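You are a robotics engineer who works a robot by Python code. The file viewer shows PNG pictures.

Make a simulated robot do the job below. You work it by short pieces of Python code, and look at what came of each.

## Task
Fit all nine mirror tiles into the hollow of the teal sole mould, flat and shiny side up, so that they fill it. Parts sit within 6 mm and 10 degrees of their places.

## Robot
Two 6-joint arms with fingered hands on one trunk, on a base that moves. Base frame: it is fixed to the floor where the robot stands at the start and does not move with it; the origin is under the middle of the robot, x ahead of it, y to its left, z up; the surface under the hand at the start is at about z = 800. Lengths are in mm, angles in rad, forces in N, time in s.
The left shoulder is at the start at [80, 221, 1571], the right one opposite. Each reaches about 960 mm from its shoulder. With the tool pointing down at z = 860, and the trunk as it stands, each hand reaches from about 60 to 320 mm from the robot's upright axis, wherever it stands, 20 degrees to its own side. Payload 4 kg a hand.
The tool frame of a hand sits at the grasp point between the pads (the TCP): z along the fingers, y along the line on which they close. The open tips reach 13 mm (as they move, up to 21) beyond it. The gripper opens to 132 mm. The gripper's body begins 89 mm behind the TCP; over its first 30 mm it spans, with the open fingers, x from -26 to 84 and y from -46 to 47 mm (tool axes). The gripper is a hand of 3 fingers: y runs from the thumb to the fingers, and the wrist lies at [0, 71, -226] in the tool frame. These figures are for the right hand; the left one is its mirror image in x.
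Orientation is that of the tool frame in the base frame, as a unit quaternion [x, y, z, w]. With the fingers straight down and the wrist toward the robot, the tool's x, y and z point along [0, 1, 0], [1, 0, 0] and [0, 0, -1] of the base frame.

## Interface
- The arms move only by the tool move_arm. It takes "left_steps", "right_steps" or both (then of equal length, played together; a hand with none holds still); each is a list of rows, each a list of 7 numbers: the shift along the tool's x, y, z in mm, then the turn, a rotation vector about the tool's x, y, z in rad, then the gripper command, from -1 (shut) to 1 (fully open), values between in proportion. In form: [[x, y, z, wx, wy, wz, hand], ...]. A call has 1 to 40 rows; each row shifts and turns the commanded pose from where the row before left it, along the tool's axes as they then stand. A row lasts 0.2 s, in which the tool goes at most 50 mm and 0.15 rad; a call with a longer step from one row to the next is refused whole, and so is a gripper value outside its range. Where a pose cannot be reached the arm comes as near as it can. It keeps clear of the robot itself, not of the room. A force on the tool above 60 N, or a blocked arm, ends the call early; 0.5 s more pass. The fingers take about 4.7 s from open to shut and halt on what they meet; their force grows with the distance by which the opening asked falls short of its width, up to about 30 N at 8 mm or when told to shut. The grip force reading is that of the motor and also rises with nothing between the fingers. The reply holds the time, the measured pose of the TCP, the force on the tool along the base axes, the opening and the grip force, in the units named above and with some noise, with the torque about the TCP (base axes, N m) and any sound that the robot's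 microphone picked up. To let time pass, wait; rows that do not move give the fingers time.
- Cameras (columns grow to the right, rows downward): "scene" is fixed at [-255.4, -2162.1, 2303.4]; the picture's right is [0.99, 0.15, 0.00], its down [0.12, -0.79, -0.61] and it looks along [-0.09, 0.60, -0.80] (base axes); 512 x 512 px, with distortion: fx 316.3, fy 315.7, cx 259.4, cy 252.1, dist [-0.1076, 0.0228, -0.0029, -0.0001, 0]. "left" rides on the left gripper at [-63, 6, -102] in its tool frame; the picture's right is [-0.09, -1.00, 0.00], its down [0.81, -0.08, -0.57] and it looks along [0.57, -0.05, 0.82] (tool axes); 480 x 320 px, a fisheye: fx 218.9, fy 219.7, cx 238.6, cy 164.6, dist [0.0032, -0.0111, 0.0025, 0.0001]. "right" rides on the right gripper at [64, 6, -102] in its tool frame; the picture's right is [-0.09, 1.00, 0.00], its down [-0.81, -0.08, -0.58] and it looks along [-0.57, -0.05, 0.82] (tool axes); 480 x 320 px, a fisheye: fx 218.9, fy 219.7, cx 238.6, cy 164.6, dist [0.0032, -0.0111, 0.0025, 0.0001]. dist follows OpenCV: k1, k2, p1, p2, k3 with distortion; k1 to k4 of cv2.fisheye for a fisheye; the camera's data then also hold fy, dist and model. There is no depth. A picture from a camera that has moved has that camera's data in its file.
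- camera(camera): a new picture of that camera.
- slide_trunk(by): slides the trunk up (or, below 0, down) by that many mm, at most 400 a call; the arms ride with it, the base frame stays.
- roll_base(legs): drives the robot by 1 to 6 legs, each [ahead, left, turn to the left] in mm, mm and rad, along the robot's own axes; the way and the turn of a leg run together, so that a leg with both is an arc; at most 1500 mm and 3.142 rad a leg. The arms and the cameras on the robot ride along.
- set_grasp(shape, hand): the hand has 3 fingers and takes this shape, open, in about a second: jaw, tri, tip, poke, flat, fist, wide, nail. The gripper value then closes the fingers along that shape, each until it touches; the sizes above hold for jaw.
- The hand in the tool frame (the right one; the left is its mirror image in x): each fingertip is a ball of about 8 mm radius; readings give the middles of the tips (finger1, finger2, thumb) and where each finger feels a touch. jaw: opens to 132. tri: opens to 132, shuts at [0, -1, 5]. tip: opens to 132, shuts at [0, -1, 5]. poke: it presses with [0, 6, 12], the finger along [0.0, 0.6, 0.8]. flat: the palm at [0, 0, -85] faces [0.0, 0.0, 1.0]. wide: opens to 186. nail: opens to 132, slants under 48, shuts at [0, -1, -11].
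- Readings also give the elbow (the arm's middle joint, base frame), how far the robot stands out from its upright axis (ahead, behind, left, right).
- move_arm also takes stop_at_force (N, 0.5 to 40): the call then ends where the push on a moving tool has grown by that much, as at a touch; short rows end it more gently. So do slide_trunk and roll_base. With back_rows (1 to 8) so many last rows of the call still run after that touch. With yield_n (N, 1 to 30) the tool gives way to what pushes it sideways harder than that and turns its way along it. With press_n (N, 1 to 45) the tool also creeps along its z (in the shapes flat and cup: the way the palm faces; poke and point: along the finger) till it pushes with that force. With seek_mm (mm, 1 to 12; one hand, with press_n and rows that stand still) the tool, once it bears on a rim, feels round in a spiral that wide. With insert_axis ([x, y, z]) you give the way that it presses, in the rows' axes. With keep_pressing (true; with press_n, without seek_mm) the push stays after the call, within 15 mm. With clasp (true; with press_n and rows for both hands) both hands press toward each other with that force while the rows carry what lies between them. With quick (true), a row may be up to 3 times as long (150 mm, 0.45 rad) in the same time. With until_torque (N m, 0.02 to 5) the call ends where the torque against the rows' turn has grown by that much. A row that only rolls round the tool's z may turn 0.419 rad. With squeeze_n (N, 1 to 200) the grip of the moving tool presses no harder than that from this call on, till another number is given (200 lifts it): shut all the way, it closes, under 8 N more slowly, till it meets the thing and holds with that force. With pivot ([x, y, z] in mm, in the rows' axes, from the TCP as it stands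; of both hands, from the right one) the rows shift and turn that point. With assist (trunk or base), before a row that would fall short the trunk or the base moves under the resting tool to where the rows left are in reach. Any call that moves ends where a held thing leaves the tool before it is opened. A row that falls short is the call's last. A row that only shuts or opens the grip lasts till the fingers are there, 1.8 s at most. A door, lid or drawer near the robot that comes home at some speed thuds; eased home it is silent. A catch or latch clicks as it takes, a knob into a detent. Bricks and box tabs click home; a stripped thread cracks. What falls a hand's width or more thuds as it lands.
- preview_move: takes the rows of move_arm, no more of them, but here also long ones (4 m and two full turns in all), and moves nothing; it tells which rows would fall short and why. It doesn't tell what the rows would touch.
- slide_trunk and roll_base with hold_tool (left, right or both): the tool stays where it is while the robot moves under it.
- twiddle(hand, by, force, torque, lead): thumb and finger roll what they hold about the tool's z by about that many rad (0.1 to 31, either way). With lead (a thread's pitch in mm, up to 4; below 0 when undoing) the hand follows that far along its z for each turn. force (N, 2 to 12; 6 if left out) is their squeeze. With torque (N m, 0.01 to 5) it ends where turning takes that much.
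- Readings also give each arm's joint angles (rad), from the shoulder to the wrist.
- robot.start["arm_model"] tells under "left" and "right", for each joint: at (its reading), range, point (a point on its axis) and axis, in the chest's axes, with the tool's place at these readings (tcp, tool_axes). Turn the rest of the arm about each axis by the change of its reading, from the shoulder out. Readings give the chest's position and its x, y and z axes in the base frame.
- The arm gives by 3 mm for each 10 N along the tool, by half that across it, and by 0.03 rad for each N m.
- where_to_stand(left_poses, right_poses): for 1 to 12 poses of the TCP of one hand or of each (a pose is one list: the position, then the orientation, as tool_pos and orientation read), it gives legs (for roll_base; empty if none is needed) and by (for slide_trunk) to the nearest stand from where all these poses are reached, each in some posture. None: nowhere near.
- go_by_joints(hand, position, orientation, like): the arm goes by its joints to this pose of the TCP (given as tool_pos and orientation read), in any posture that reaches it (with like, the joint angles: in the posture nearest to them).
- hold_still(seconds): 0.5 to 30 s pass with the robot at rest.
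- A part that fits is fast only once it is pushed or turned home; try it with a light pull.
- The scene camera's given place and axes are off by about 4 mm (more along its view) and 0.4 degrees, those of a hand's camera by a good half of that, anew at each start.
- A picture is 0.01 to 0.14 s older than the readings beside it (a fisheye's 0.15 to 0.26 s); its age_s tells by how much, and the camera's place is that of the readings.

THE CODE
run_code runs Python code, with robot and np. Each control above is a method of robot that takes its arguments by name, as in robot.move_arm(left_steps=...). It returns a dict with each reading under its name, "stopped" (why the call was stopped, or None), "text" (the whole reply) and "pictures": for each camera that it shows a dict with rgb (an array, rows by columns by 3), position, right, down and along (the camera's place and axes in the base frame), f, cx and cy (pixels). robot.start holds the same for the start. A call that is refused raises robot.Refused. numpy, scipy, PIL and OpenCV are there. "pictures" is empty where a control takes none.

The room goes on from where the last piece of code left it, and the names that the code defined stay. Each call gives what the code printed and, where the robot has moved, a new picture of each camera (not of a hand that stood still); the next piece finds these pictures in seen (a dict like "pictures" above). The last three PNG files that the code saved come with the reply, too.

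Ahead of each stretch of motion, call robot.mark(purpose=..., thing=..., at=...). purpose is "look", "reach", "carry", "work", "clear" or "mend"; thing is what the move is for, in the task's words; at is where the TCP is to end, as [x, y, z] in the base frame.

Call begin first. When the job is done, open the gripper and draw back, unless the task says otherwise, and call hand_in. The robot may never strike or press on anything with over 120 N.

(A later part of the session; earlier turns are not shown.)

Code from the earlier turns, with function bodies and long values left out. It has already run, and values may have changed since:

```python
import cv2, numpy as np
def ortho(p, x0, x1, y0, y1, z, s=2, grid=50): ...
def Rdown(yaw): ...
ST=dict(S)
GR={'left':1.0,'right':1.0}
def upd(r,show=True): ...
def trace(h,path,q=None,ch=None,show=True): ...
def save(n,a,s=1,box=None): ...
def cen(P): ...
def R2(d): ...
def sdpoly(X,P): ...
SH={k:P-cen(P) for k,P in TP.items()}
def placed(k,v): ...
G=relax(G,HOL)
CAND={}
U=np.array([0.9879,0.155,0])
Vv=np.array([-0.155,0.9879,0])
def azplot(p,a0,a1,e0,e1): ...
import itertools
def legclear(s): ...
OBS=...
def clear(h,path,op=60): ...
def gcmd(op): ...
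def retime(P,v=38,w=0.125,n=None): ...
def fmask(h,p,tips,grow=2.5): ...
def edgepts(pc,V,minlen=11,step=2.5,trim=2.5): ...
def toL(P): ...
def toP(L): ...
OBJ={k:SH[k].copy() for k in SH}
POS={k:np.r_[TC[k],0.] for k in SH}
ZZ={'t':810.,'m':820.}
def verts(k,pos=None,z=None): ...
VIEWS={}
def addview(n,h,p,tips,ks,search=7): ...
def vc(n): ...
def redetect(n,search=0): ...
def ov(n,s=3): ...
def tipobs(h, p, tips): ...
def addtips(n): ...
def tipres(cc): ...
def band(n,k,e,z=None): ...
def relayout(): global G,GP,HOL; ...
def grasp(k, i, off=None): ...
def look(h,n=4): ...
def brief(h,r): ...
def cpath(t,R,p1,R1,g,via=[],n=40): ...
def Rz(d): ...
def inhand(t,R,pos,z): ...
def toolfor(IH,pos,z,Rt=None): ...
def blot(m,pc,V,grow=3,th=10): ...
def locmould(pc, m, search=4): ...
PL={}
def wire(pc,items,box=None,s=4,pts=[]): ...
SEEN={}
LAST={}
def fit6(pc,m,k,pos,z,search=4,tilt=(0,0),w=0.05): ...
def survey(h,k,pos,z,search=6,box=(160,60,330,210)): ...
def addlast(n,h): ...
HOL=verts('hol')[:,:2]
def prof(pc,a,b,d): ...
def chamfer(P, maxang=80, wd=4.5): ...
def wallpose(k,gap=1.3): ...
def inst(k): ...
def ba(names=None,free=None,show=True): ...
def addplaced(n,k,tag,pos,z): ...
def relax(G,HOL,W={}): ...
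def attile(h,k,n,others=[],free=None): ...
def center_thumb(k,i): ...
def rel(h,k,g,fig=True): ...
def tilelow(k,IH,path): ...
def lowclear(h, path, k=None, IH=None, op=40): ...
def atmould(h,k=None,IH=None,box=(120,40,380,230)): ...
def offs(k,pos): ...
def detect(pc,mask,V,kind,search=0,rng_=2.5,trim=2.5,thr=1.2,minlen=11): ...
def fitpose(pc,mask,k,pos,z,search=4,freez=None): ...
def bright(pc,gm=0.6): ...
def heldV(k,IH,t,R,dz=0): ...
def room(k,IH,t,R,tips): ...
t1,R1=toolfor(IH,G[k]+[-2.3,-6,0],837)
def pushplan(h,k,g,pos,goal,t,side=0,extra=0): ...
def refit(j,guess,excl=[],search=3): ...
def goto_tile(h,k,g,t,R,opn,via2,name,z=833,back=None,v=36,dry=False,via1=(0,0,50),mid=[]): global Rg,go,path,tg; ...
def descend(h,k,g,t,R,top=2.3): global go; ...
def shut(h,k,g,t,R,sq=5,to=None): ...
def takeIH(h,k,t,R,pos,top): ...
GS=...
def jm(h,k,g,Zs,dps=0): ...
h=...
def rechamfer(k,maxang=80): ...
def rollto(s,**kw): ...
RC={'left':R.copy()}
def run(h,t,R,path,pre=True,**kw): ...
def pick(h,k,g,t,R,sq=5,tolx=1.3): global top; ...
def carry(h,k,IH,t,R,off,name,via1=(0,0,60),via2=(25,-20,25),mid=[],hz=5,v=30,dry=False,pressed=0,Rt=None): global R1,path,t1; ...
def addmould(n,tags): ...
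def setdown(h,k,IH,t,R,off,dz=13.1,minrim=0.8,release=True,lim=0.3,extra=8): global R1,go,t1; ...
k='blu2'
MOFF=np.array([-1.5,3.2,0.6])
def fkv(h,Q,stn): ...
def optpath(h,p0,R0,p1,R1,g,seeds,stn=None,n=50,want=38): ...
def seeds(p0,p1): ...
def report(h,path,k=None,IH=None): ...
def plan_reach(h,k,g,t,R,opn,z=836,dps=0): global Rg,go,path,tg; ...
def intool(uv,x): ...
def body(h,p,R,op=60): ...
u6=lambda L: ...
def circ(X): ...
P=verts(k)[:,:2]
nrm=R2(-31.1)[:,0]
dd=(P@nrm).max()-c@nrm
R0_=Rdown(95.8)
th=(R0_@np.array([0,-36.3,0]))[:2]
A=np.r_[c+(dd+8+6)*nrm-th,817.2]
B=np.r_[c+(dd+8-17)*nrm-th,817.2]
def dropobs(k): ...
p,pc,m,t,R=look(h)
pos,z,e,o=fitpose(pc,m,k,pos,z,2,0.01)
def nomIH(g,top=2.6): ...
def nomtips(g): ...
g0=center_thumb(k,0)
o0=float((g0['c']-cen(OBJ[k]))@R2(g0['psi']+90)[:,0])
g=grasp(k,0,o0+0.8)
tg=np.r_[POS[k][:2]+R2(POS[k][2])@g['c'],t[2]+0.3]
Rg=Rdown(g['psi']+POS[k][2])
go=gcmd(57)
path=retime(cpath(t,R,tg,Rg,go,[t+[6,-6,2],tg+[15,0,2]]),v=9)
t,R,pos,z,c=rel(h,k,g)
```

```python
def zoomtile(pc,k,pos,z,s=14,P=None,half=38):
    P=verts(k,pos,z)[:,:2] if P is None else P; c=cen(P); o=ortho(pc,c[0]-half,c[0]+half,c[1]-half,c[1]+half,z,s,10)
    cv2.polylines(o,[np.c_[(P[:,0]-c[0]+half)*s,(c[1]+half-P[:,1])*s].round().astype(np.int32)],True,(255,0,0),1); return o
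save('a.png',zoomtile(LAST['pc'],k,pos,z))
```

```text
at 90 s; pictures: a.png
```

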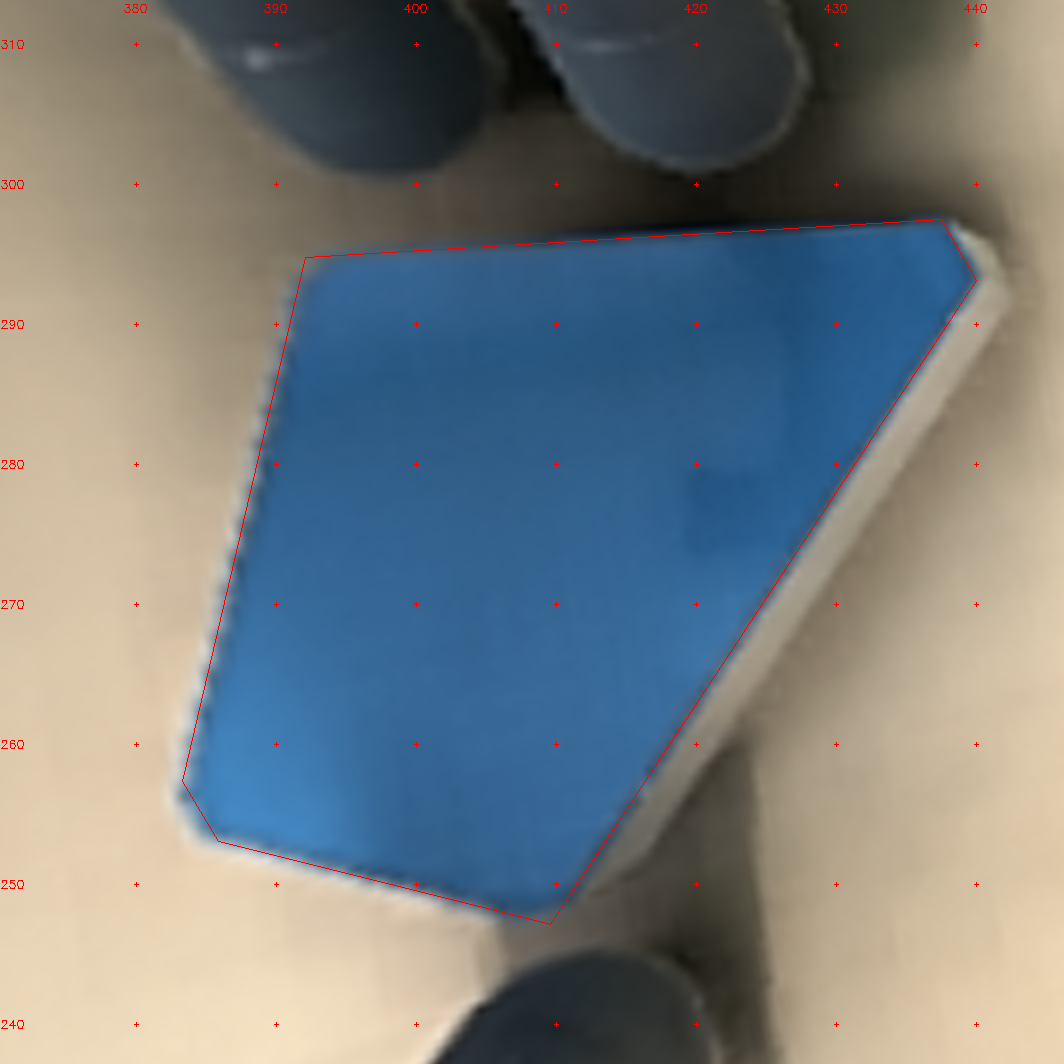

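```python
to=t+R@[2.7,-1.0,0]
run(h,t,R,[(to,R,go),(to,R,-1)],pre=False,squeeze_n=4); t,R,pos,z,c=rel(h,k,g); top=2.7; IH=takeIH(h,k,t,R,pos,top); pA=LAST['p']; tA=ST['t']
def ihnow(h,k,IH):
    p,pc,m,t,R=look(h,5); X=t+R@IH[0]; A=R@IH[1]; pos=np.r_[X[:2],np.degrees(np.arctan2(A[1,0],A[0,0]))]; p2,_,e,o=fitpose(pc,m,k,pos,X[2],3); LAST.update(p=p,pc=pc,m=m)
    print('shift in tool',R.T@np.r_[(p2-pos)[:2],0],'turn %.2f res %.2f'%(p2[2]-pos[2],e)); return t,R
if abs((R.T@(c-t))[0]+0.6)<1.6:
    robot.mark(purpose='carry',thing='big blue mirror tile',at=[478,-288,839])
    run(h,t,R,[(t+[0,0,3],R,-1),(t+[0,2,9],R,-1)],pre=False); t,R=ihnow(h,k,IH); print(ST['t']-tA)
    A=pA['rgb'][...,2]-pA['rgb'][...,0]; B=LAST['p']['rgb'][...,2]-LAST['p']['rgb'][...,0]; save('b.png',np.stack([A,B,B],-1)*1.5+70,7,(170,70,320,200))
```

```text
stopped: | None | t: 91.8 | left_tool_pos: [407.0, 270.6, 814.1] | left_orientation: [-0.03, 1.0, -0.001, 0.001] | left_force: [0.0, 0.0, -0.3] | left_ft_torque: [0.0, 0.0, -0.03] | left_opening: 45.5 | left_grip_force: 3.9 | left_fingertips: [[-11.7, 31.8, 5.4], [11.8, 31.0, 5.1], [-0.3, -31.0, 3.7]] | left_touch: [[-10.6, 25.0, 4.4], [8.5, 24.3, 4.3], [-1.0, -23.1, 3.1]] | left_joint angles: [1.161, 0.237, 0.0, 0.909, 0.321, -1.773, 0.461]
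tcp [407.21 272.2  816.41] tile [-0.99  1.09 -0.4 ] 814.1 res 0.11 | grasp point in tool [-1.5   0.06  2.36] yaw err -0.7 tilt [-0.09 -0.16]
stopped: | None | t: 92.7 | left_tool_pos: [407.7, 272.7, 824.1] | left_orientation: [-0.03, 1.0, -0.001, 0.001] | left_force: [-1.1, 0.7, 0.6] | left_ft_torque: [0.01, 0.05, 0.01] | left_opening: 44.7 | left_grip_force: 4.4 | left_fingertips: [[-11.5, 31.2, 6.7], [11.8, 31.0, 5.1], [-0.3, -31.0, 3.7]] | left_touch: [[-11.3, 23.8, 5.4], [8.8, 23.0, 4.8], [-1.2, -24.3, 3.9]] | left_joint angles: [1.161, 0.225, 0.0, 0.962, 0.325, -1.808, 0.475]
shift in tool [-0.1   0.11 -0.  ] turn -0.23 res 0.17
0.9000000000000057
at 93 s; pictures: scene, left, a.png, b.png
```

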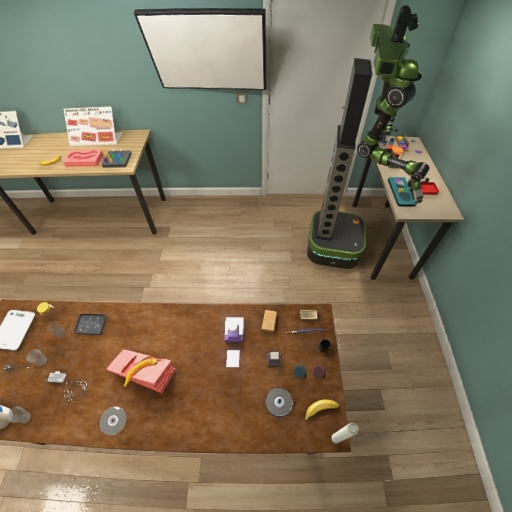

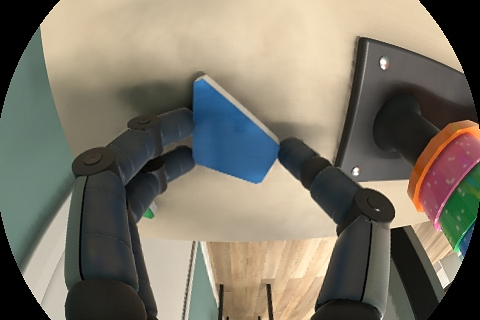

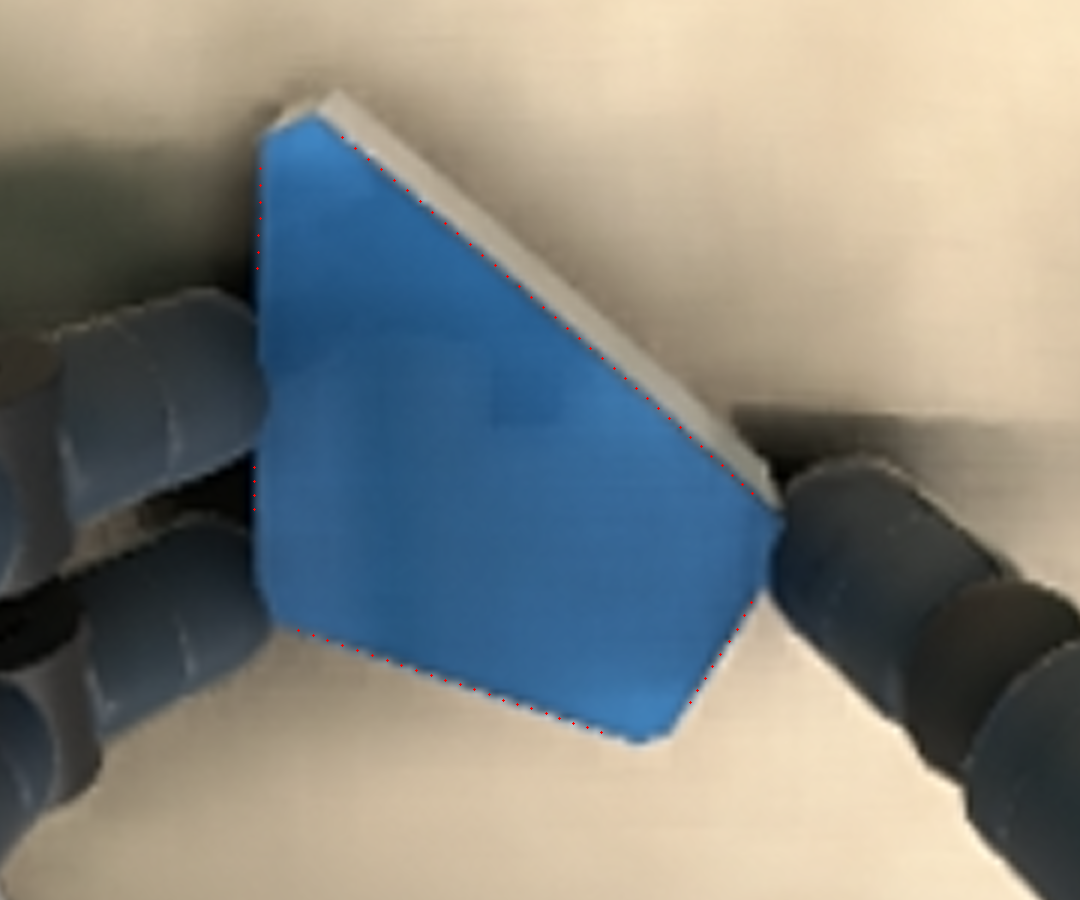

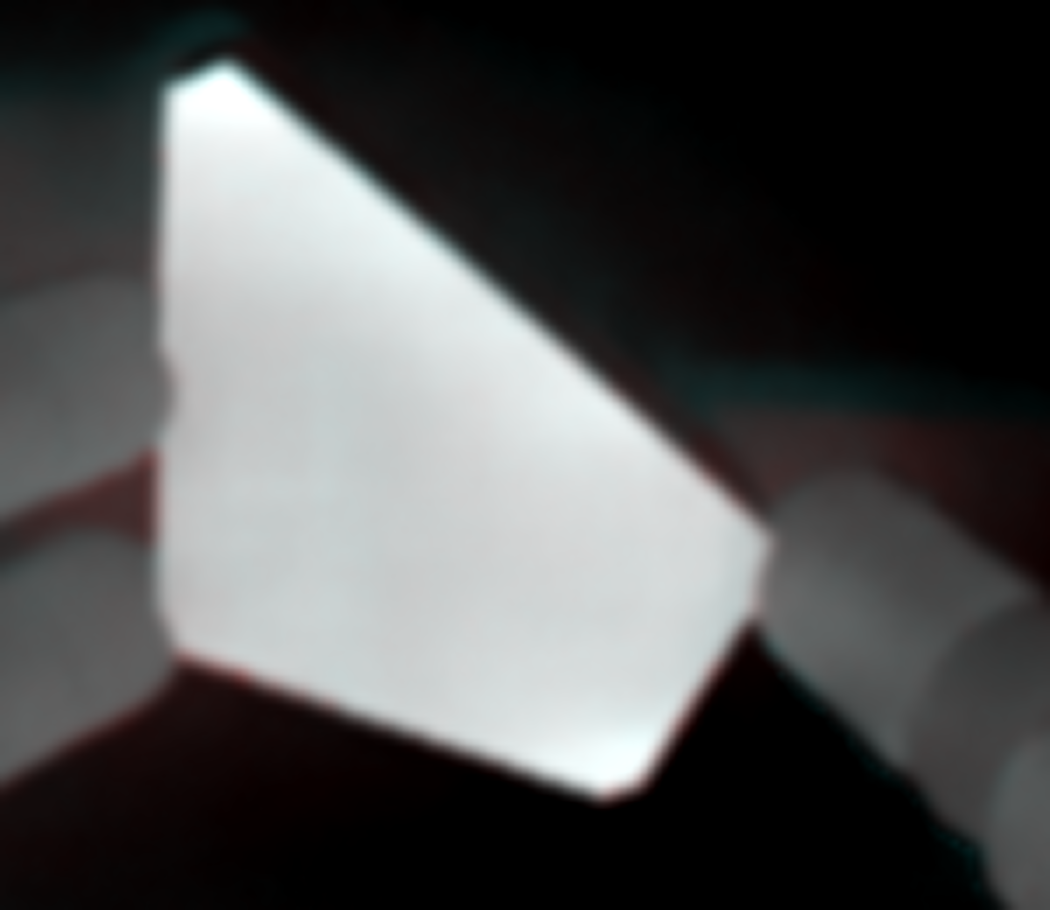

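```python
upd(robot.hold_still(seconds=1.5),False); t,R=ihnow(h,k,IH); print(ST['t']-tA,ST['left_touch'],ST['left_grip_force'],ST['left_opening'])
```

```text
shift in tool [-0.09  0.11 -0.  ] turn -0.25 res 0.17
2.4000000000000057 [[-11.0, 24.0, 5.8], [9.7, 24.2, 4.7], [-1.7, -24.3, 3.1]] 3.3 44.7
at 94 s; pictures: scene
```

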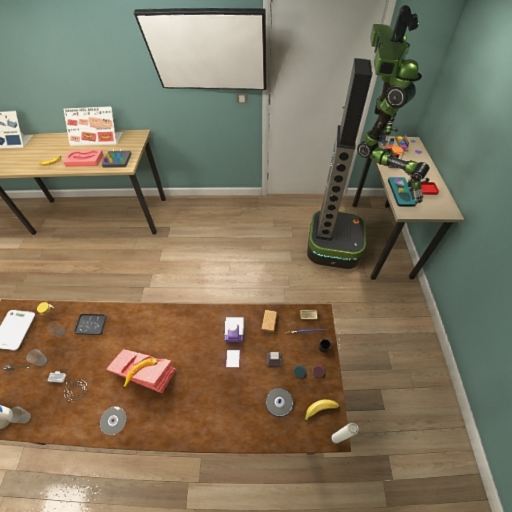

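```python
def plan_carry(h,k,IH,t,R,off,hz=16,lift=True,Rt=None):
    global path,t1,R1
    t1,R1=toolfor(IH,G[k]+off,840,Rt); t1[2]=ZZ['m']+14+hz; t1=t1+MOFF; n2=t+[0,0,9] if lift else t
    path=([(t+[0,0,3],R,-1),(n2,R,-1)] if lift else [])+retime(optpath(h,n2,R,t1,R1,-1,seeds(n2,t1),want=42),v=38,w=0.143); return report(h,path,k,IH)
relayout()
if plan_carry(h,k,IH,t,R,[0,-0.3,0],lift=False)>8:
    robot.mark(purpose='carry',thing='big blue mirror tile',at=(t1-[0,0,16]).tolist()); r=run(h,t,R,path)
    if not r['stopped']: t,R,IH1=atmould(h,k,IH,(60,0,420,260)); print(room(k,IH1,t,R,ST[h+'_fingertips']),t1-MOFF)
```

```text
gap [0.98 1.08] rms 0.3306122007800282
cost 16.5; cost 15.6; 33 margin 0.15 err 0.03 elbow 0.99 dq 0.09 end q [-0.92 -0.09  1.43 -0.71 -1.18 -1.69] {'lwall': 87, 'stack': 24, 'shoe': 46, 'bar': 41, 'post': 41, 'toe': 57, 'sign': 50, 'rack': 47, 'heel1': 25, 'heel2': 27, 'heel3': 45} [19, 36, 49, 59, 67, 73, 77, 79, 80, 80, 80, 79, 78, 76, 75, 74, 74, 74, 74, 74, 75, 76, 76, 77, 53, 52, 51, 43, 37, 32, 25, 14, 8]
[[ 444.  489.  527.  557.  578.  591.  598.  599.  596.  590.  580.  566.  548.  528.  506.  484.]
 [ 291.  293.  276.  245.  207.  163.  116.   69.   21.  -28.  -76. -123. -167. -208. -246. -281.]
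 [ 854.  881.  897.  904.  906.  903.  900.  896.  894.  893.  894.  894.  893.  890.  881.  863.]
 [   6.   12.   17.   19.   20.   19.   17.   14.   12.   10.    8.    6.    5.    4.    2.    0.]]
stopped: | None | t: 101.3 | left_tool_pos: [478.8, -289.3, 856.4] | left_orientation: [0.795, -0.607, 0.0, -0.005] | left_force: [0.8, 1.0, 0.1] | left_ft_torque: [0.0, -0.01, -0.01] | left_opening: 44.6 | left_grip_force: 4.3 | left_fingertips: [[-11.4, 30.8, 4.9], [11.9, 29.7, 5.1], [0.0, -31.9, 4.2]] | left_touch: [[-10.8, 22.8, 5.2], [8.7, 23.6, 5.2], [-1.3, -24.0, 4.0]] | left_joint angles: [-0.934, -0.094, 0.0, 1.443, -0.724, -1.187, -1.686]
mould fix [ 0.09  3.26  0.75  0.2  -0.09  0.21] res 0.16 233
tcp [ 480.13 -291.65  857.59] tilt [-0.47 -0.52]
slip [ 0.84  0.4  -0.04] res 0.19 free-z 0.4 | tile - goal [ 1.15  1.17 -0.46] bottom over rim 17.7
  pur1 off goal [-1.01 -1.69  0.1 ] moved [ 0.19 -0.6  -0.44] res 0.75 n 67 [0 2 4 5]
  sil1 off goal [ 1.01  1.65 -0.19] moved [-0.1   0.62  0.02] res 0.02 n 58 [1 4]
  yel off goal [ 0.32 -0.73  0.62] moved [-0.44  1.3   0.44] res 0.06 n 21 [2 4]
  grn1 off goal [0.8  1.25 0.52] moved [-0.39  1.15  0.16] res 0.02 n 35 [1 3 5]
{'rim': -0.2, 'pur1': (5.9, 23.3), 'sil1': (0.6, 1.7), 'yel': (4.0, -1.8), 'grn1': (5.2, 25.2), 'balls_to_rim': array([-5., -4., -7.])} [ 479.85 -292.66  855.13]
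at 101 s; pictures: scene, left, a.png
```

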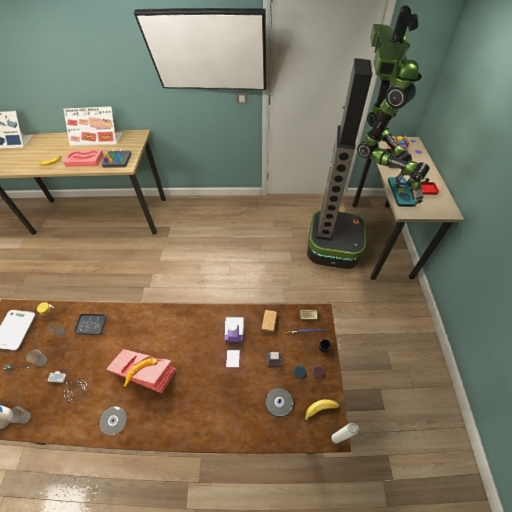

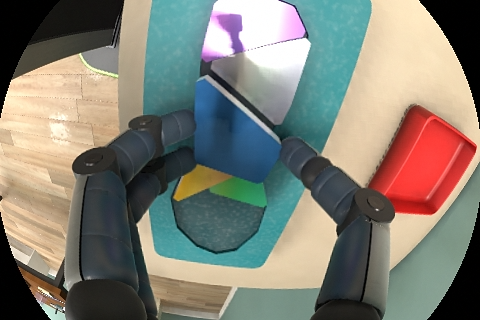

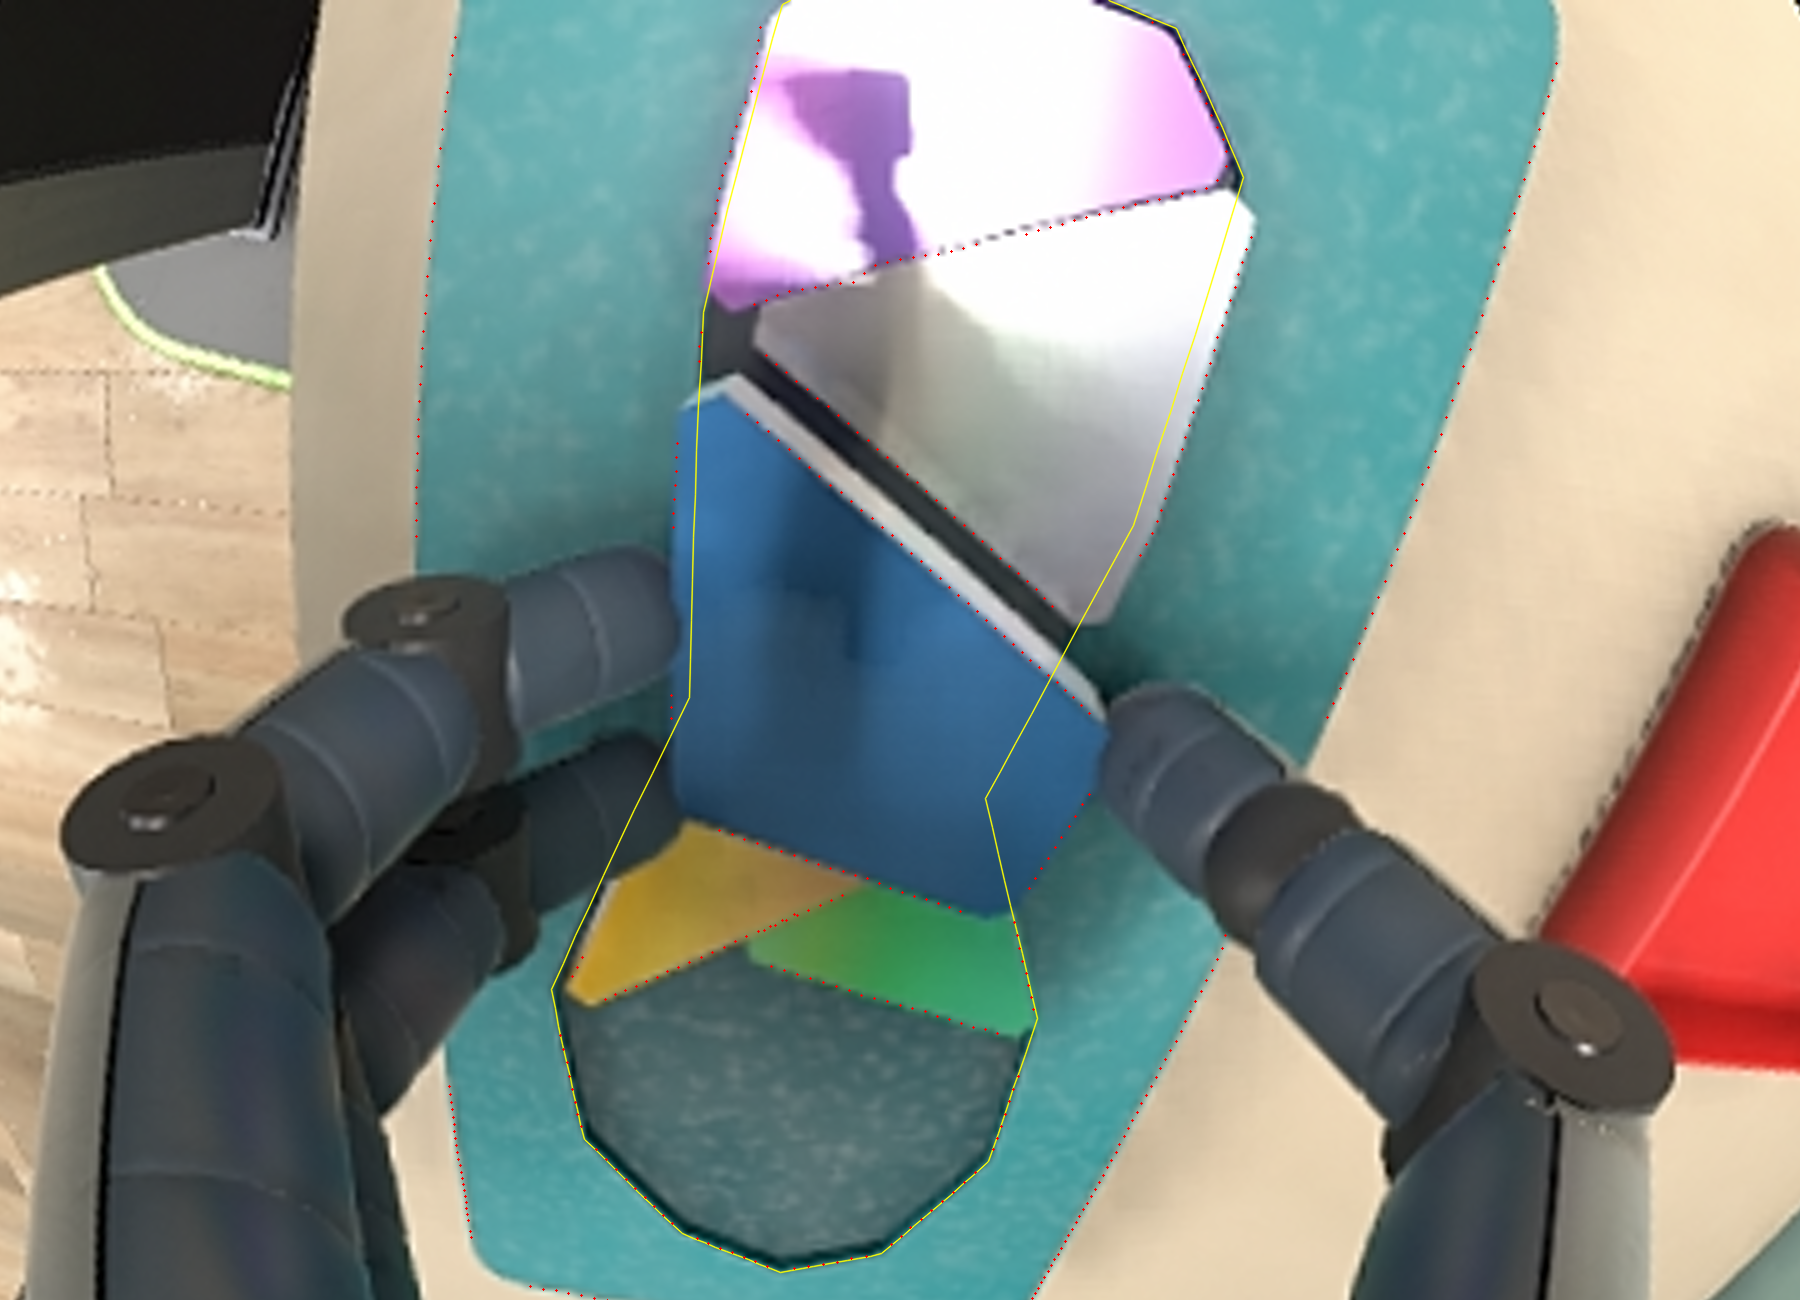

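```python
rechamfer('yel',100); VIEWS['l6']['obs'].pop('yel@a',None); SH['yel']=OBJ['yel'].copy()
IH=IH1; off=np.array([0,0.4,0.])
t1,R1=toolfor(IH,G[k]+off,ZZ['m']+12+10.5)
run(h,t,R,[(t1+[0,0,3],R1,-1),(t1,R1,-1)],pre=False)
t,R,IH=atmould(h,k,IH,(140,0,340,230)); print(room(k,IH,t,R,ST[h+'_fingertips']),t-t1)
```

```text
stopped: | None | t: 102.5 | left_tool_pos: [477.4, -292.2, 850.5] | left_orientation: [0.798, -0.603, -0.001, 0.002] | left_force: [0.0, -0.3, -0.1] | left_ft_torque: [-0.02, 0.03, 0.02] | left_opening: 44.6 | left_grip_force: 3.9 | left_fingertips: [[-11.4, 30.8, 4.9], [11.9, 29.7, 5.1], [0.0, -31.9, 4.2]] | left_touch: [[-10.9, 22.5, 5.3], [9.6, 23.6, 4.7], [-1.8, -23.6, 3.4]] | left_joint angles: [-0.932, -0.087, 0.0, 1.415, -0.717, -1.171, -1.665]
mould fix [ 0.66  2.9   1.93 -0.02 -0.16  0.28] res 0.04 230
tcp [ 478.48 -292.71  849.93] tilt [0.04 0.1 ]
slip [0.01 0.01 0.02] res 0.19 free-z 0.7 | tile - goal [-0.53  0.06 -0.07] bottom over rim 10.1
  pur1 off goal [-1.02 -1.62  0.23] moved [ 0.18 -0.52 -0.31] res 0.39 n 70 [2 4 5]
  sil1 off goal [ 0.97  1.65 -0.24] moved [-0.14  0.62 -0.03] res 0.03 n 62 [1 4]
  yel off goal [ 0.45 -0.68  0.56] moved [-0.32  1.35  0.38] res 0.05 n 28 [3 5]
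  grn1 off goal [0.75 1.25 0.58] moved [-0.44  1.16  0.22] res 0.05 n 40 [1 3 5]
{'rim': 0.3, 'pur1': (6.2, 24.8), 'sil1': (2.5, 0.9), 'yel': (2.8, 0.2), 'grn1': (5.0, 24.1), 'balls_to_rim': array([-7., -5., -5.])} [-0.53 -0.35 -0.41]
at 103 s; pictures: scene, left, a.png
```

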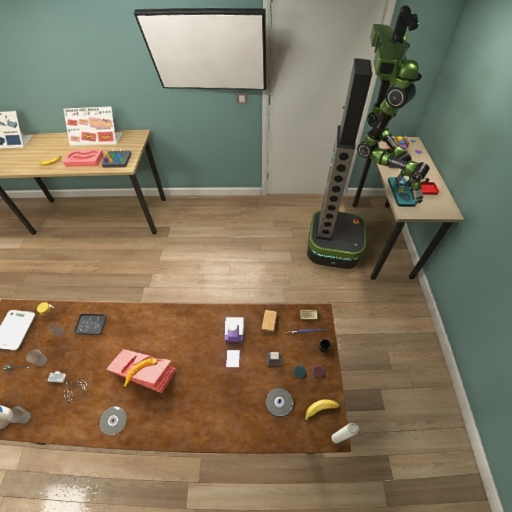

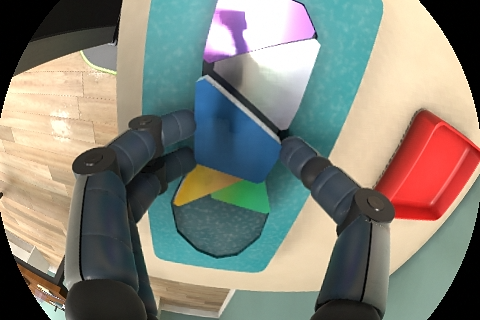

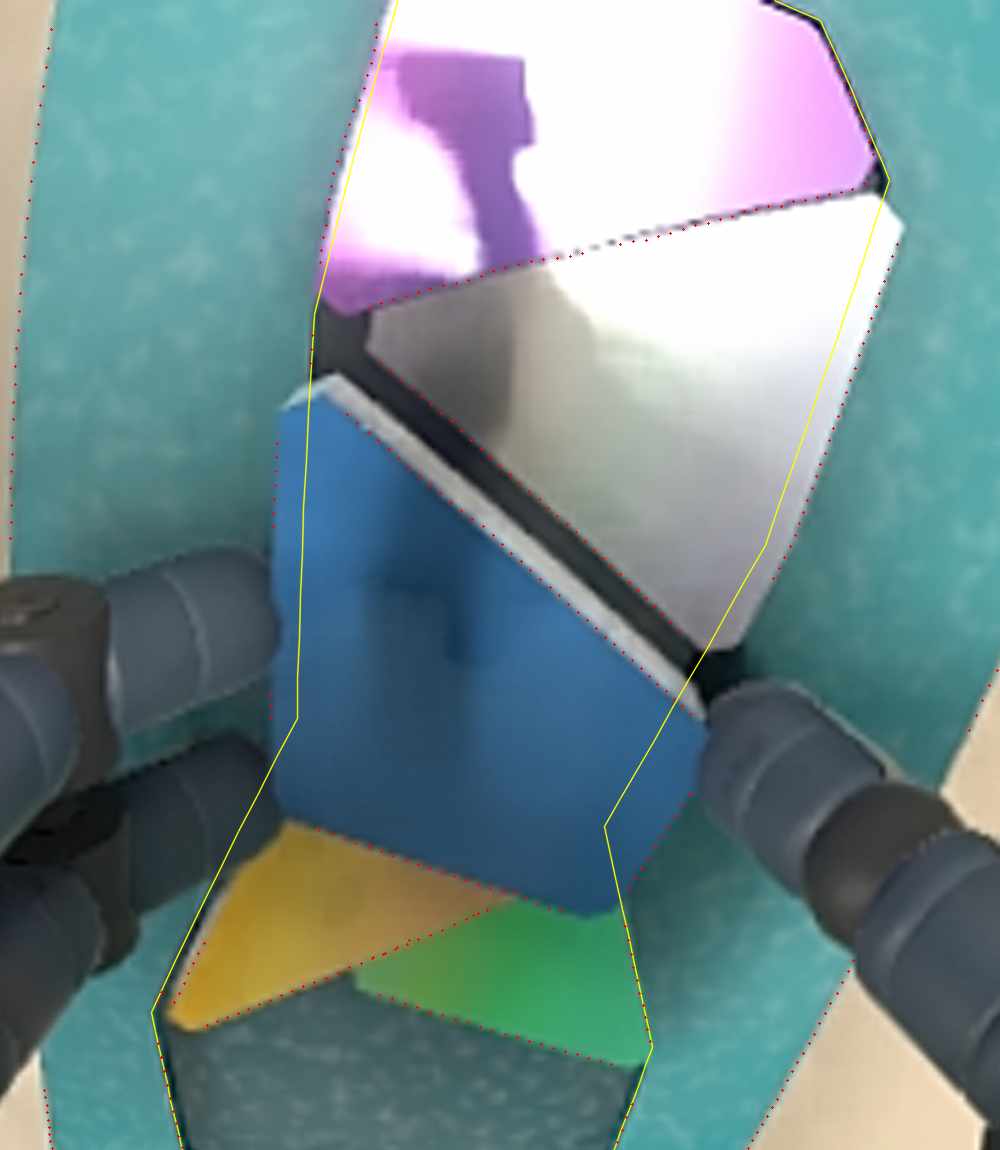

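```python
def rimv(k,pos): return (-sdpoly(placed(k,pos),HOL)).round(1)
print(rimv(k,G[k]+[0.1,0.6,0]))
t,R=setdown(h,k,IH,t,R,[0.1,0.6,0],dz=15.0,lim=0,minrim=0.45); print(rimv(k,LAST['cur'][0]))
```

```text
[4.7 1.2 1.  5.6 1.1 1.6]
plan {'rim': 1.0, 'pur1': (5.9, 24.2), 'sil1': (1.7, 1.0), 'yel': (3.5, 0.0), 'grn1': (5.1, 24.7), 'balls_to_rim': array([-6., -5., -6.])}
Traceback (most recent call last):
  File "code79", line 4, in <module>
    t,R=setdown(h,k,IH,t,R,[0.1,0.6,0],dz=15.0,lim=0,minrim=0.45); print(rimv(k,LAST['cur'][0]))
        ~~~~~~~^^^^^^^^^^^^^^^^^^^^^^^^^^^^^^^^^^^^^^^^^^^^^^^^^^
  File "code64", line 5, in setdown
    assert all(min(v)>lim for j,v in rm.items() if j in PL)
           ~~~^^^^^^^^^^^^^^^^^^^^^^^^^^^^^^^^^^^^^^^^^^^^^
AssertionError
at 103 s; pictures: none, as the robot has not moved
```

```python
t,R=setdown(h,k,IH,t,R,[0.1,0.7,0],dz=15.0,lim=-0.5,minrim=0.45); print(rimv(k,LAST['cur'][0]))
```

```text
plan {'rim': 1.0, 'pur1': (5.8, 24.1), 'sil1': (1.6, 0.9), 'yel': (3.6, 0.1), 'grn1': (5.2, 24.8), 'balls_to_rim': array([-6., -5., -6.])}
stopped: | None | t: 103.9 | left_tool_pos: [478.1, -289.1, 839.3] | left_orientation: [0.798, -0.603, 0.0, 0.001] | left_force: [0.7, -0.8, 0.6] | left_ft_torque: [0.05, -0.01, 0.04] | left_opening: 44.4 | left_grip_force: 4.0 | left_fingertips: [[-11.4, 30.8, 4.9], [11.9, 29.7, 5.1], [0.0, -31.9, 4.2]] | left_touch: [[-11.7, 23.6, 6.5], [9.1, 24.0, 5.5], [-1.2, -26.5, 5.7]] | left_joint angles: [-0.927, -0.082, 0.0, 1.375, -0.728, -1.141, -1.644]
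mould fix [ 1.59  2.98  1.46  0.03 -0.13  0.22] res 0.02 221
tcp [ 478.95 -291.18  839.19] tilt [ 0.06 -0.01]
slip [ 0.05 -0.12 -0.18] res 0.35 free-z 1.5 | tile - goal [ 0.01  1.49 -0.26] bottom over rim -0.6
  pur1 off goal [-1.04 -1.82  0.39] moved [ 0.15 -0.72 -0.16] res 0.36 n 79 [2 4 5]
  sil1 off goal [ 0.87  0.98 -0.35] moved [-0.24 -0.03 -0.14] res 0.06 n 31 [4]
  yel off goal [ 0.57 -0.78  0.23] moved [-0.22  1.23  0.05] res 0.04 n 38 [3 5]
  grn1 off goal [0.77 0.99 0.51] moved [-0.41  0.88  0.15] res 0.01 n 51 [1 3 5]
now {'rim': 1.2, 'pur1': (5.0, 23.2), 'sil1': (0.9, 0.3), 'yel': (4.4, 0.9), 'grn1': (6.0, 25.6), 'balls_to_rim': array([-6., -5., -6.])} [-0.15  0.9  -0.94]
stopped: | None | t: 105.3 | left_tool_pos: [477.8, -288.9, 839.3] | left_orientation: [0.798, -0.603, -0.001, 0.002] | left_force: [0.4, 0.6, 0.5] | left_mean force: [0.36, 0.06, 1.38] | left_ft_torque: [-0.01, 0.01, 0.0] | left_opening: 56.2 | left_grip_force: 0.1 | left_fingertips: [[-11.2, 35.9, 5.1], [12.3, 36.0, 6.0], [0.4, -36.7, 3.9]] | left_touch: [[-12.9, 37.5, 15.4], -, -] | left_joint angles: [-0.927, -0.082, 0.0, 1.375, -0.726, -1.143, -1.644]
mould fix [ 2.    3.01  1.44  0.04 -0.16  0.26] res 0.02 232
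tcp [ 478.98 -290.81  839.07] [ 476.24 -288.43  838.56]
6dof [ 479.84 -292.13  832.76   99.21    0.73    0.18] off [-0.19  2.78] 0.1 0.04 corner z [832.5 832.5 832.8 833.2 833.2 832.6]
flat [ 479.85 -292.24   99.4 ] 832.5 off [-0.18  2.67] 0.3 0.17 to rim [-5.  -1.5 -1.4 -5.6 -1.2 -1.8]
blu2 off [-0.29  3.05  0.2 ] res 0.37 [1 2 4 5] 6dof z,tilt [832.74   0.69   0.13] rim 1.2
[4.9 1.4 1.  5.8 1.4 1.6]
at 105 s; pictures: scene, left, a.png
```

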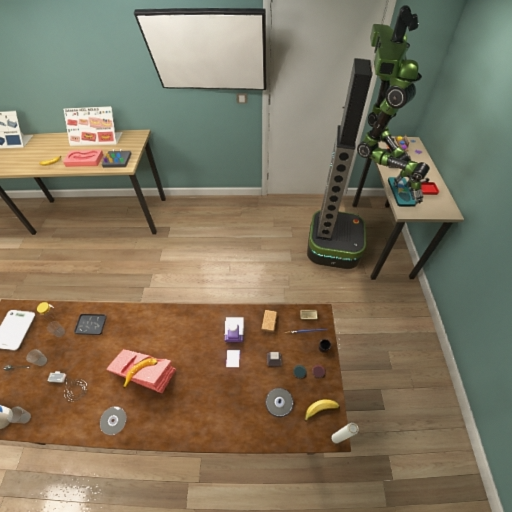

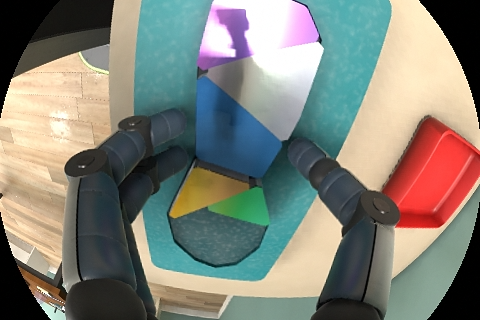

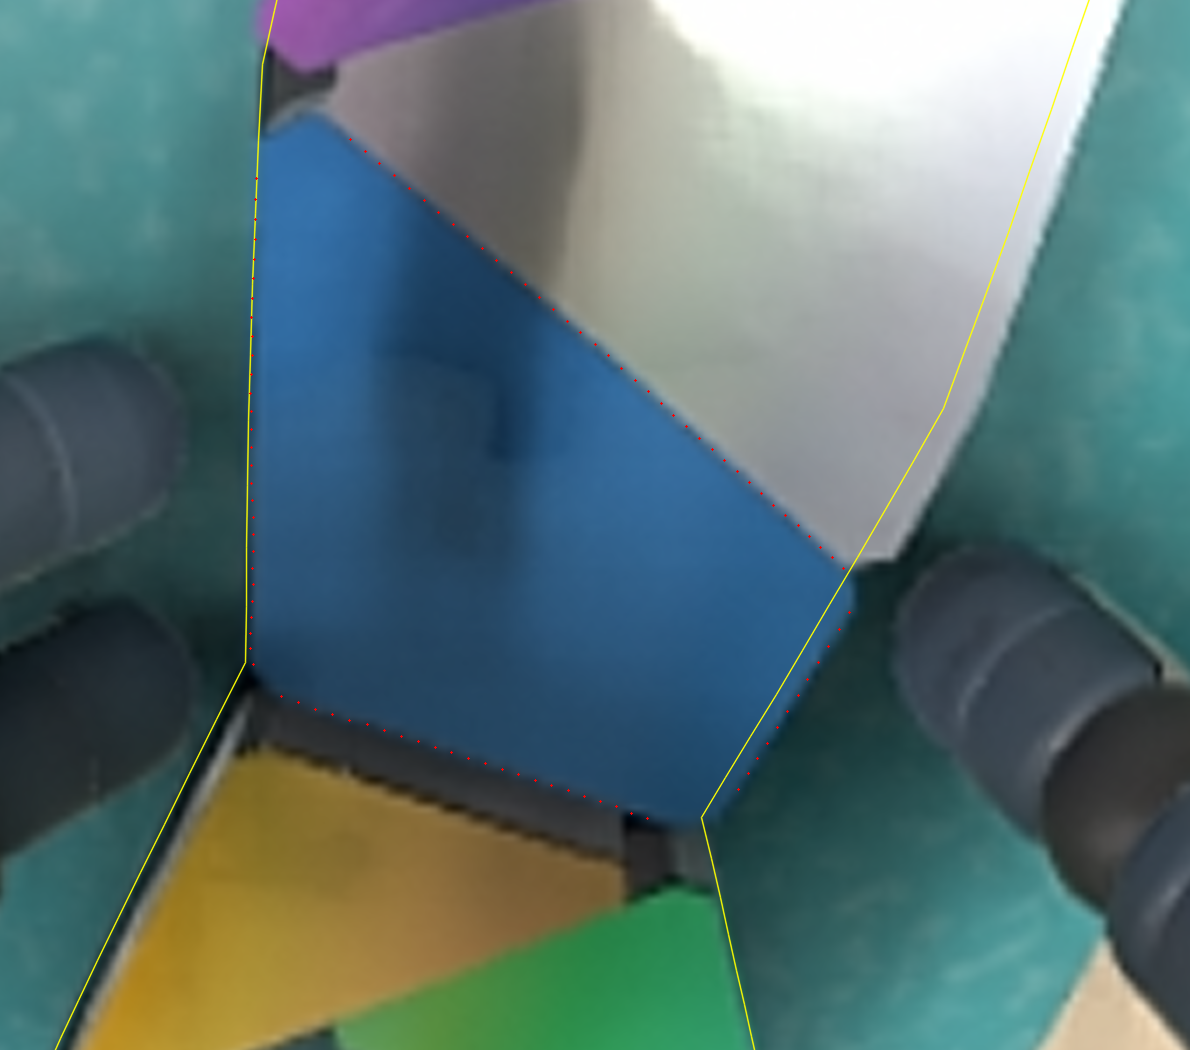

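```python
PL['blu2']=PL['blu2']+[0,-0.4,0]
GS.update(blu1=grasp('blu1',1),grn2=center_thumb('grn2',1),pur2=grasp('pur2',4),sil2=grasp('sil2',1))
ZF=np.array([s for s in itertools.product(range(160,321,5),range(-230,-119,5),(-15,-12),[1572]) if legclear(np.array(s))>50],float)
M=np.array([m for kk in ['blu1','grn2','pur2','sil2'] for m in jm('left',kk,GS[kk],ZF,-8 if kk=='blu1' else 0)]); sc=M.min(0)
for i in np.argsort(-sc)[:5]: print(ZF[i],M[:,i],round(legclear(ZF[i])))
for kk in ['blu1','grn2','pur2','sil2']:
    P=OBJ[kk]; print(kk,np.linalg.norm(np.roll(P,-1,0)-P,axis=1).round(),np.degrees(toL(P)[:,0]).round(),'turn',G[kk][2].round())
    for i,cg in enumerate(CAND[kk]):
        if cg['typ']=='edge':
            try: gg=center_thumb(kk,i); print('  ',i,round(gg['psi']),gg['ang'].round(),gg['w'],'off',round(float((gg['c']-cen(P))@R2(gg['psi']+90)[:,0]),1))
            except Exception as ex: print('  ',i,'none')
a0=azplot(vc('l0'),58,75,-55,-25); a1=azplot(vc('l1'),48,64,-52,-35); a2=azplot(vc('l2'),38,54,-55,-30); a3=azplot(vc('l3'),62,78,-35,-8); print(a0,a1,a2,a3)
A=np.array([R2(a+90)[:,0] for a in (a0,a1,a2,a3)]); b=np.array([A[i]@vc(n)['position'][:2] for i,n in enumerate(['l0','l1','l2','l3'])]); C=np.linalg.lstsq(A,b,rcond=None)[0]; print(C,C@U[:2],C@Vv[:2],A@C-b)
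```

```text
[ 230. -180.  -12. 1572.] [0.15 0.29 0.13 0.14 0.5  0.34 0.53 0.38] 85
[ 230. -185.  -12. 1572.] [0.13 0.3  0.13 0.17 0.5  0.35 0.54 0.39] 81
[ 225. -180.  -12. 1572.] [0.13 0.28 0.15 0.13 0.5  0.33 0.53 0.37] 88
[ 230. -190.  -12. 1572.] [0.11 0.32 0.13 0.19 0.49 0.37 0.55 0.4 ] 77
[ 235. -175.  -12. 1572.] [0.18 0.27 0.11 0.12 0.51 0.34 0.52 0.36] 86
blu1 [ 5. 35.  5. 17. 33.  5. 26.] [ -93.  -50.    9.   68.  107.  165. -136.] turn 241.0
   0 107 [ 0.  0. -0.] 29.1 off 6.8
   1 none
   2 none
grn2 [ 5. 29. 18.  5. 34.  5. 31.] [-130.  -71.  -41.   17.   76.  123.  171.] turn -64.0
   1 -71 [  0.  -0. -14.] 32.6 off -5.7
   3 171 [ -0. -48.  -0.] 37.35 off -8.1
   5 76 [48. -0. -0.] 34.225 off 9.6
pur2 [ 5. 36. 51.  5. 53. 32.] [-165. -122.  -46.   16.   77.  152.] turn 133.0
   0 -46 [0. 0. 0.] 48.35 off 5.0
   1 none
   3 77 [-0.  0. -0.] 46.85 off -6.5
   4 none
sil2 [ 5. 33.  5. 50.  5. 27. 36.] [-178. -133.  -81.  -29.   25.   79.  138.] turn 60.0
   0 -29 [ -0. -20.   0.] 38.1 off -14.5
   1 none
   2 79 [10.  0. -0.] 52.975 off -3.7
   5 -133 [-0. -0.  0.] 54.1 off 4.8
65.94999999999955 55.0499999999996 43.74999999999968 72.09999999999943
[744.47 581.69] 825.6227989760365 459.2561651500481 [ 1.31 -0.6   0.08 -0.79]
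at 105 s; pictures: none, as the robot has not moved
```

```python
SC=np.array([229,-181,-13.]); x0,y0,hd0=ST['robot x, y, heading']; S0=np.array([x0,y0,np.degrees(hd0)])
def ride(p,R,Sa,Sb): A=Rz(Sb[2]-Sa[2]); return A@(p-np.r_[Sa[:2],0])+np.r_[Sb[:2],0],A@R
k='blu1'; g=grasp(k,1); post=np.array([645,330,905.]); pre,Rp=ride(post,Rdown(-78),SC,S0); go=gcmd(g['w']+16); print(pre)
sw=[(*ride(pre,Rp,S0,S0+(SC-S0)*s),0) for s in np.linspace(0,1,9)]; print(clear(h,sw,45))
tw=t+MOFF; n2=tw+[0,0,14]; g1=GR[h]
path=[(tw+[0,0,4],R,g1),(n2,R,g1)]+retime(optpath(h,n2,R,pre,Rp,go,seeds(n2,pre)),v=44,w=0.143)
if report(h,path)>20 and min(clear(h,sw,45).values())>20:
    robot.mark(purpose='reach',thing='small blue mirror tile',at=[678,372,815]); run(h,tw,R,path)
    r=rollto(SC); RC[h]=Rz(np.degrees(ST['robot x, y, heading'][2])-S0[2])@RC[h]
    t,R=attile(h,k,'l8')
```

```text
[439.95 327.03 905.  ]
{'wall': 72, 'stack': 82, 'sign': 36, 'rack': 47}
cost 4.7; cost 4.4; 19 margin 0.70 err 0.04 elbow 1.39 dq 0.13 end q [ 0.91  0.05  1.43 -0.66 -1.2  -1.89] {'stack': 39, 'shoe': 40, 'bar': 40, 'post': 40, 'toe': 51, 'sign': 81, 'rack': 61, 'heel1': 50, 'heel2': 48, 'heel3': 46} [-4, 6, 19, 37, 46, 58, 82, 81, 82, 83, 84, 86, 89, 90, 91, 91, 90, 89, 90]
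[[ 477.  504.  538.  566.  580.  575.  549.  505.  453.]
 [-288. -238. -161.  -81.    3.   88.  169.  242.  310.]
 [ 854.  884.  897.  897.  899.  902.  906.  906.  904.]
 [   0.    1.    2.    3.    3.    3.    2.    1.    0.]]
stopped: | None | t: 110.1 | left_tool_pos: [439.7, 327.0, 903.1] | left_orientation: [0.978, 0.207, 0.0, -0.001] | left_force: [0.7, 0.8, -0.4] | left_ft_torque: [0.03, -0.01, -0.01] | left_opening: 44.4 | left_grip_force: 0.1 | left_fingertips: [[-11.4, 29.1, 5.1], [11.6, 29.9, 4.7], [0.1, -29.8, 3.6]] | left_joint angles: [0.918, 0.035, 0.0, 1.447, -0.663, -1.204, -1.883]
t: 112.3
left_tool_pos: [646.2, 324.9, 905.0]
left_orientation: [0.994, 0.108, -0.001, -0.002]
left_force: [0.0, -0.4, 0.1]
left_ft_torque: [0.08, 0.03, 0.0]
left_opening: 44.4
left_grip_force: 0.0
left_shape: jaw
left_fingertips: [[-11.4, 29.1, 5.1], [11.6, 29.9, 4.7], [0.1, -29.8, 3.6]]
left_joint angles: [0.916, 0.033, 0.0, 1.449, -0.663, -1.206, -1.881]
left_elbow: [399.1, 42.0, 1199.5]
right_tool_pos: [499.3, -592.8, 987.3]
right_orientation: [0.978, 0.047, 0.14, 0.145]
right_force: [-1.1, 0.1, -0.7]
right_ft_torque: [-0.02, -0.03, 0.02]
right_opening: 39.5
right_grip_force: 0.1
right_shape: jaw
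right_fingertips: [[11.8, 28.6, 3.8], [-11.7, 28.3, 5.7], [-0.3, -28.6, 3.9]]
right_joint angles: [0.557, -0.342, 0.0, 2.054, 0.45, -1.855, 0.689]
right_elbow: [198.6, -355.5, 1205.2]
trunk travel left (down, up): [-824.0, 16.0]
robot x, y, heading: [228.2, -179.7, -0.228]
stands out: [397.0, 290.0, 660.0, 419.0]
chest position: [233.0, -184.9, 1572.7]
chest axes: [[0.9731, -0.2303, 0.0001], [0.2303, 0.9731, 0.0003], [-0.0002, -0.0002, 1.0]]
CC {'left': array([ 0.67,  0.81,  4.6 , -0.11,  0.03, -0.02]), 'right': array([ 1.2 ,  0.51, -5.04, -0.1 ,  0.33, -0.  ])}
z [812.7  825.11 833.56] [0.42 0.41 0.45]
l8 [ 0.44  0.17  0.06 -0.01  0.03  0.  ] {'blu1': 0.01}
tcp [645.52 325.76 905.59] edges [ 5.   34.4   5.   17.22 33.2   5.   26.92] [ -92.74  -49.49    9.11   67.71  106.42  165.22 -135.99]
at 112 s; pictures: scene, right, left, a.png
```

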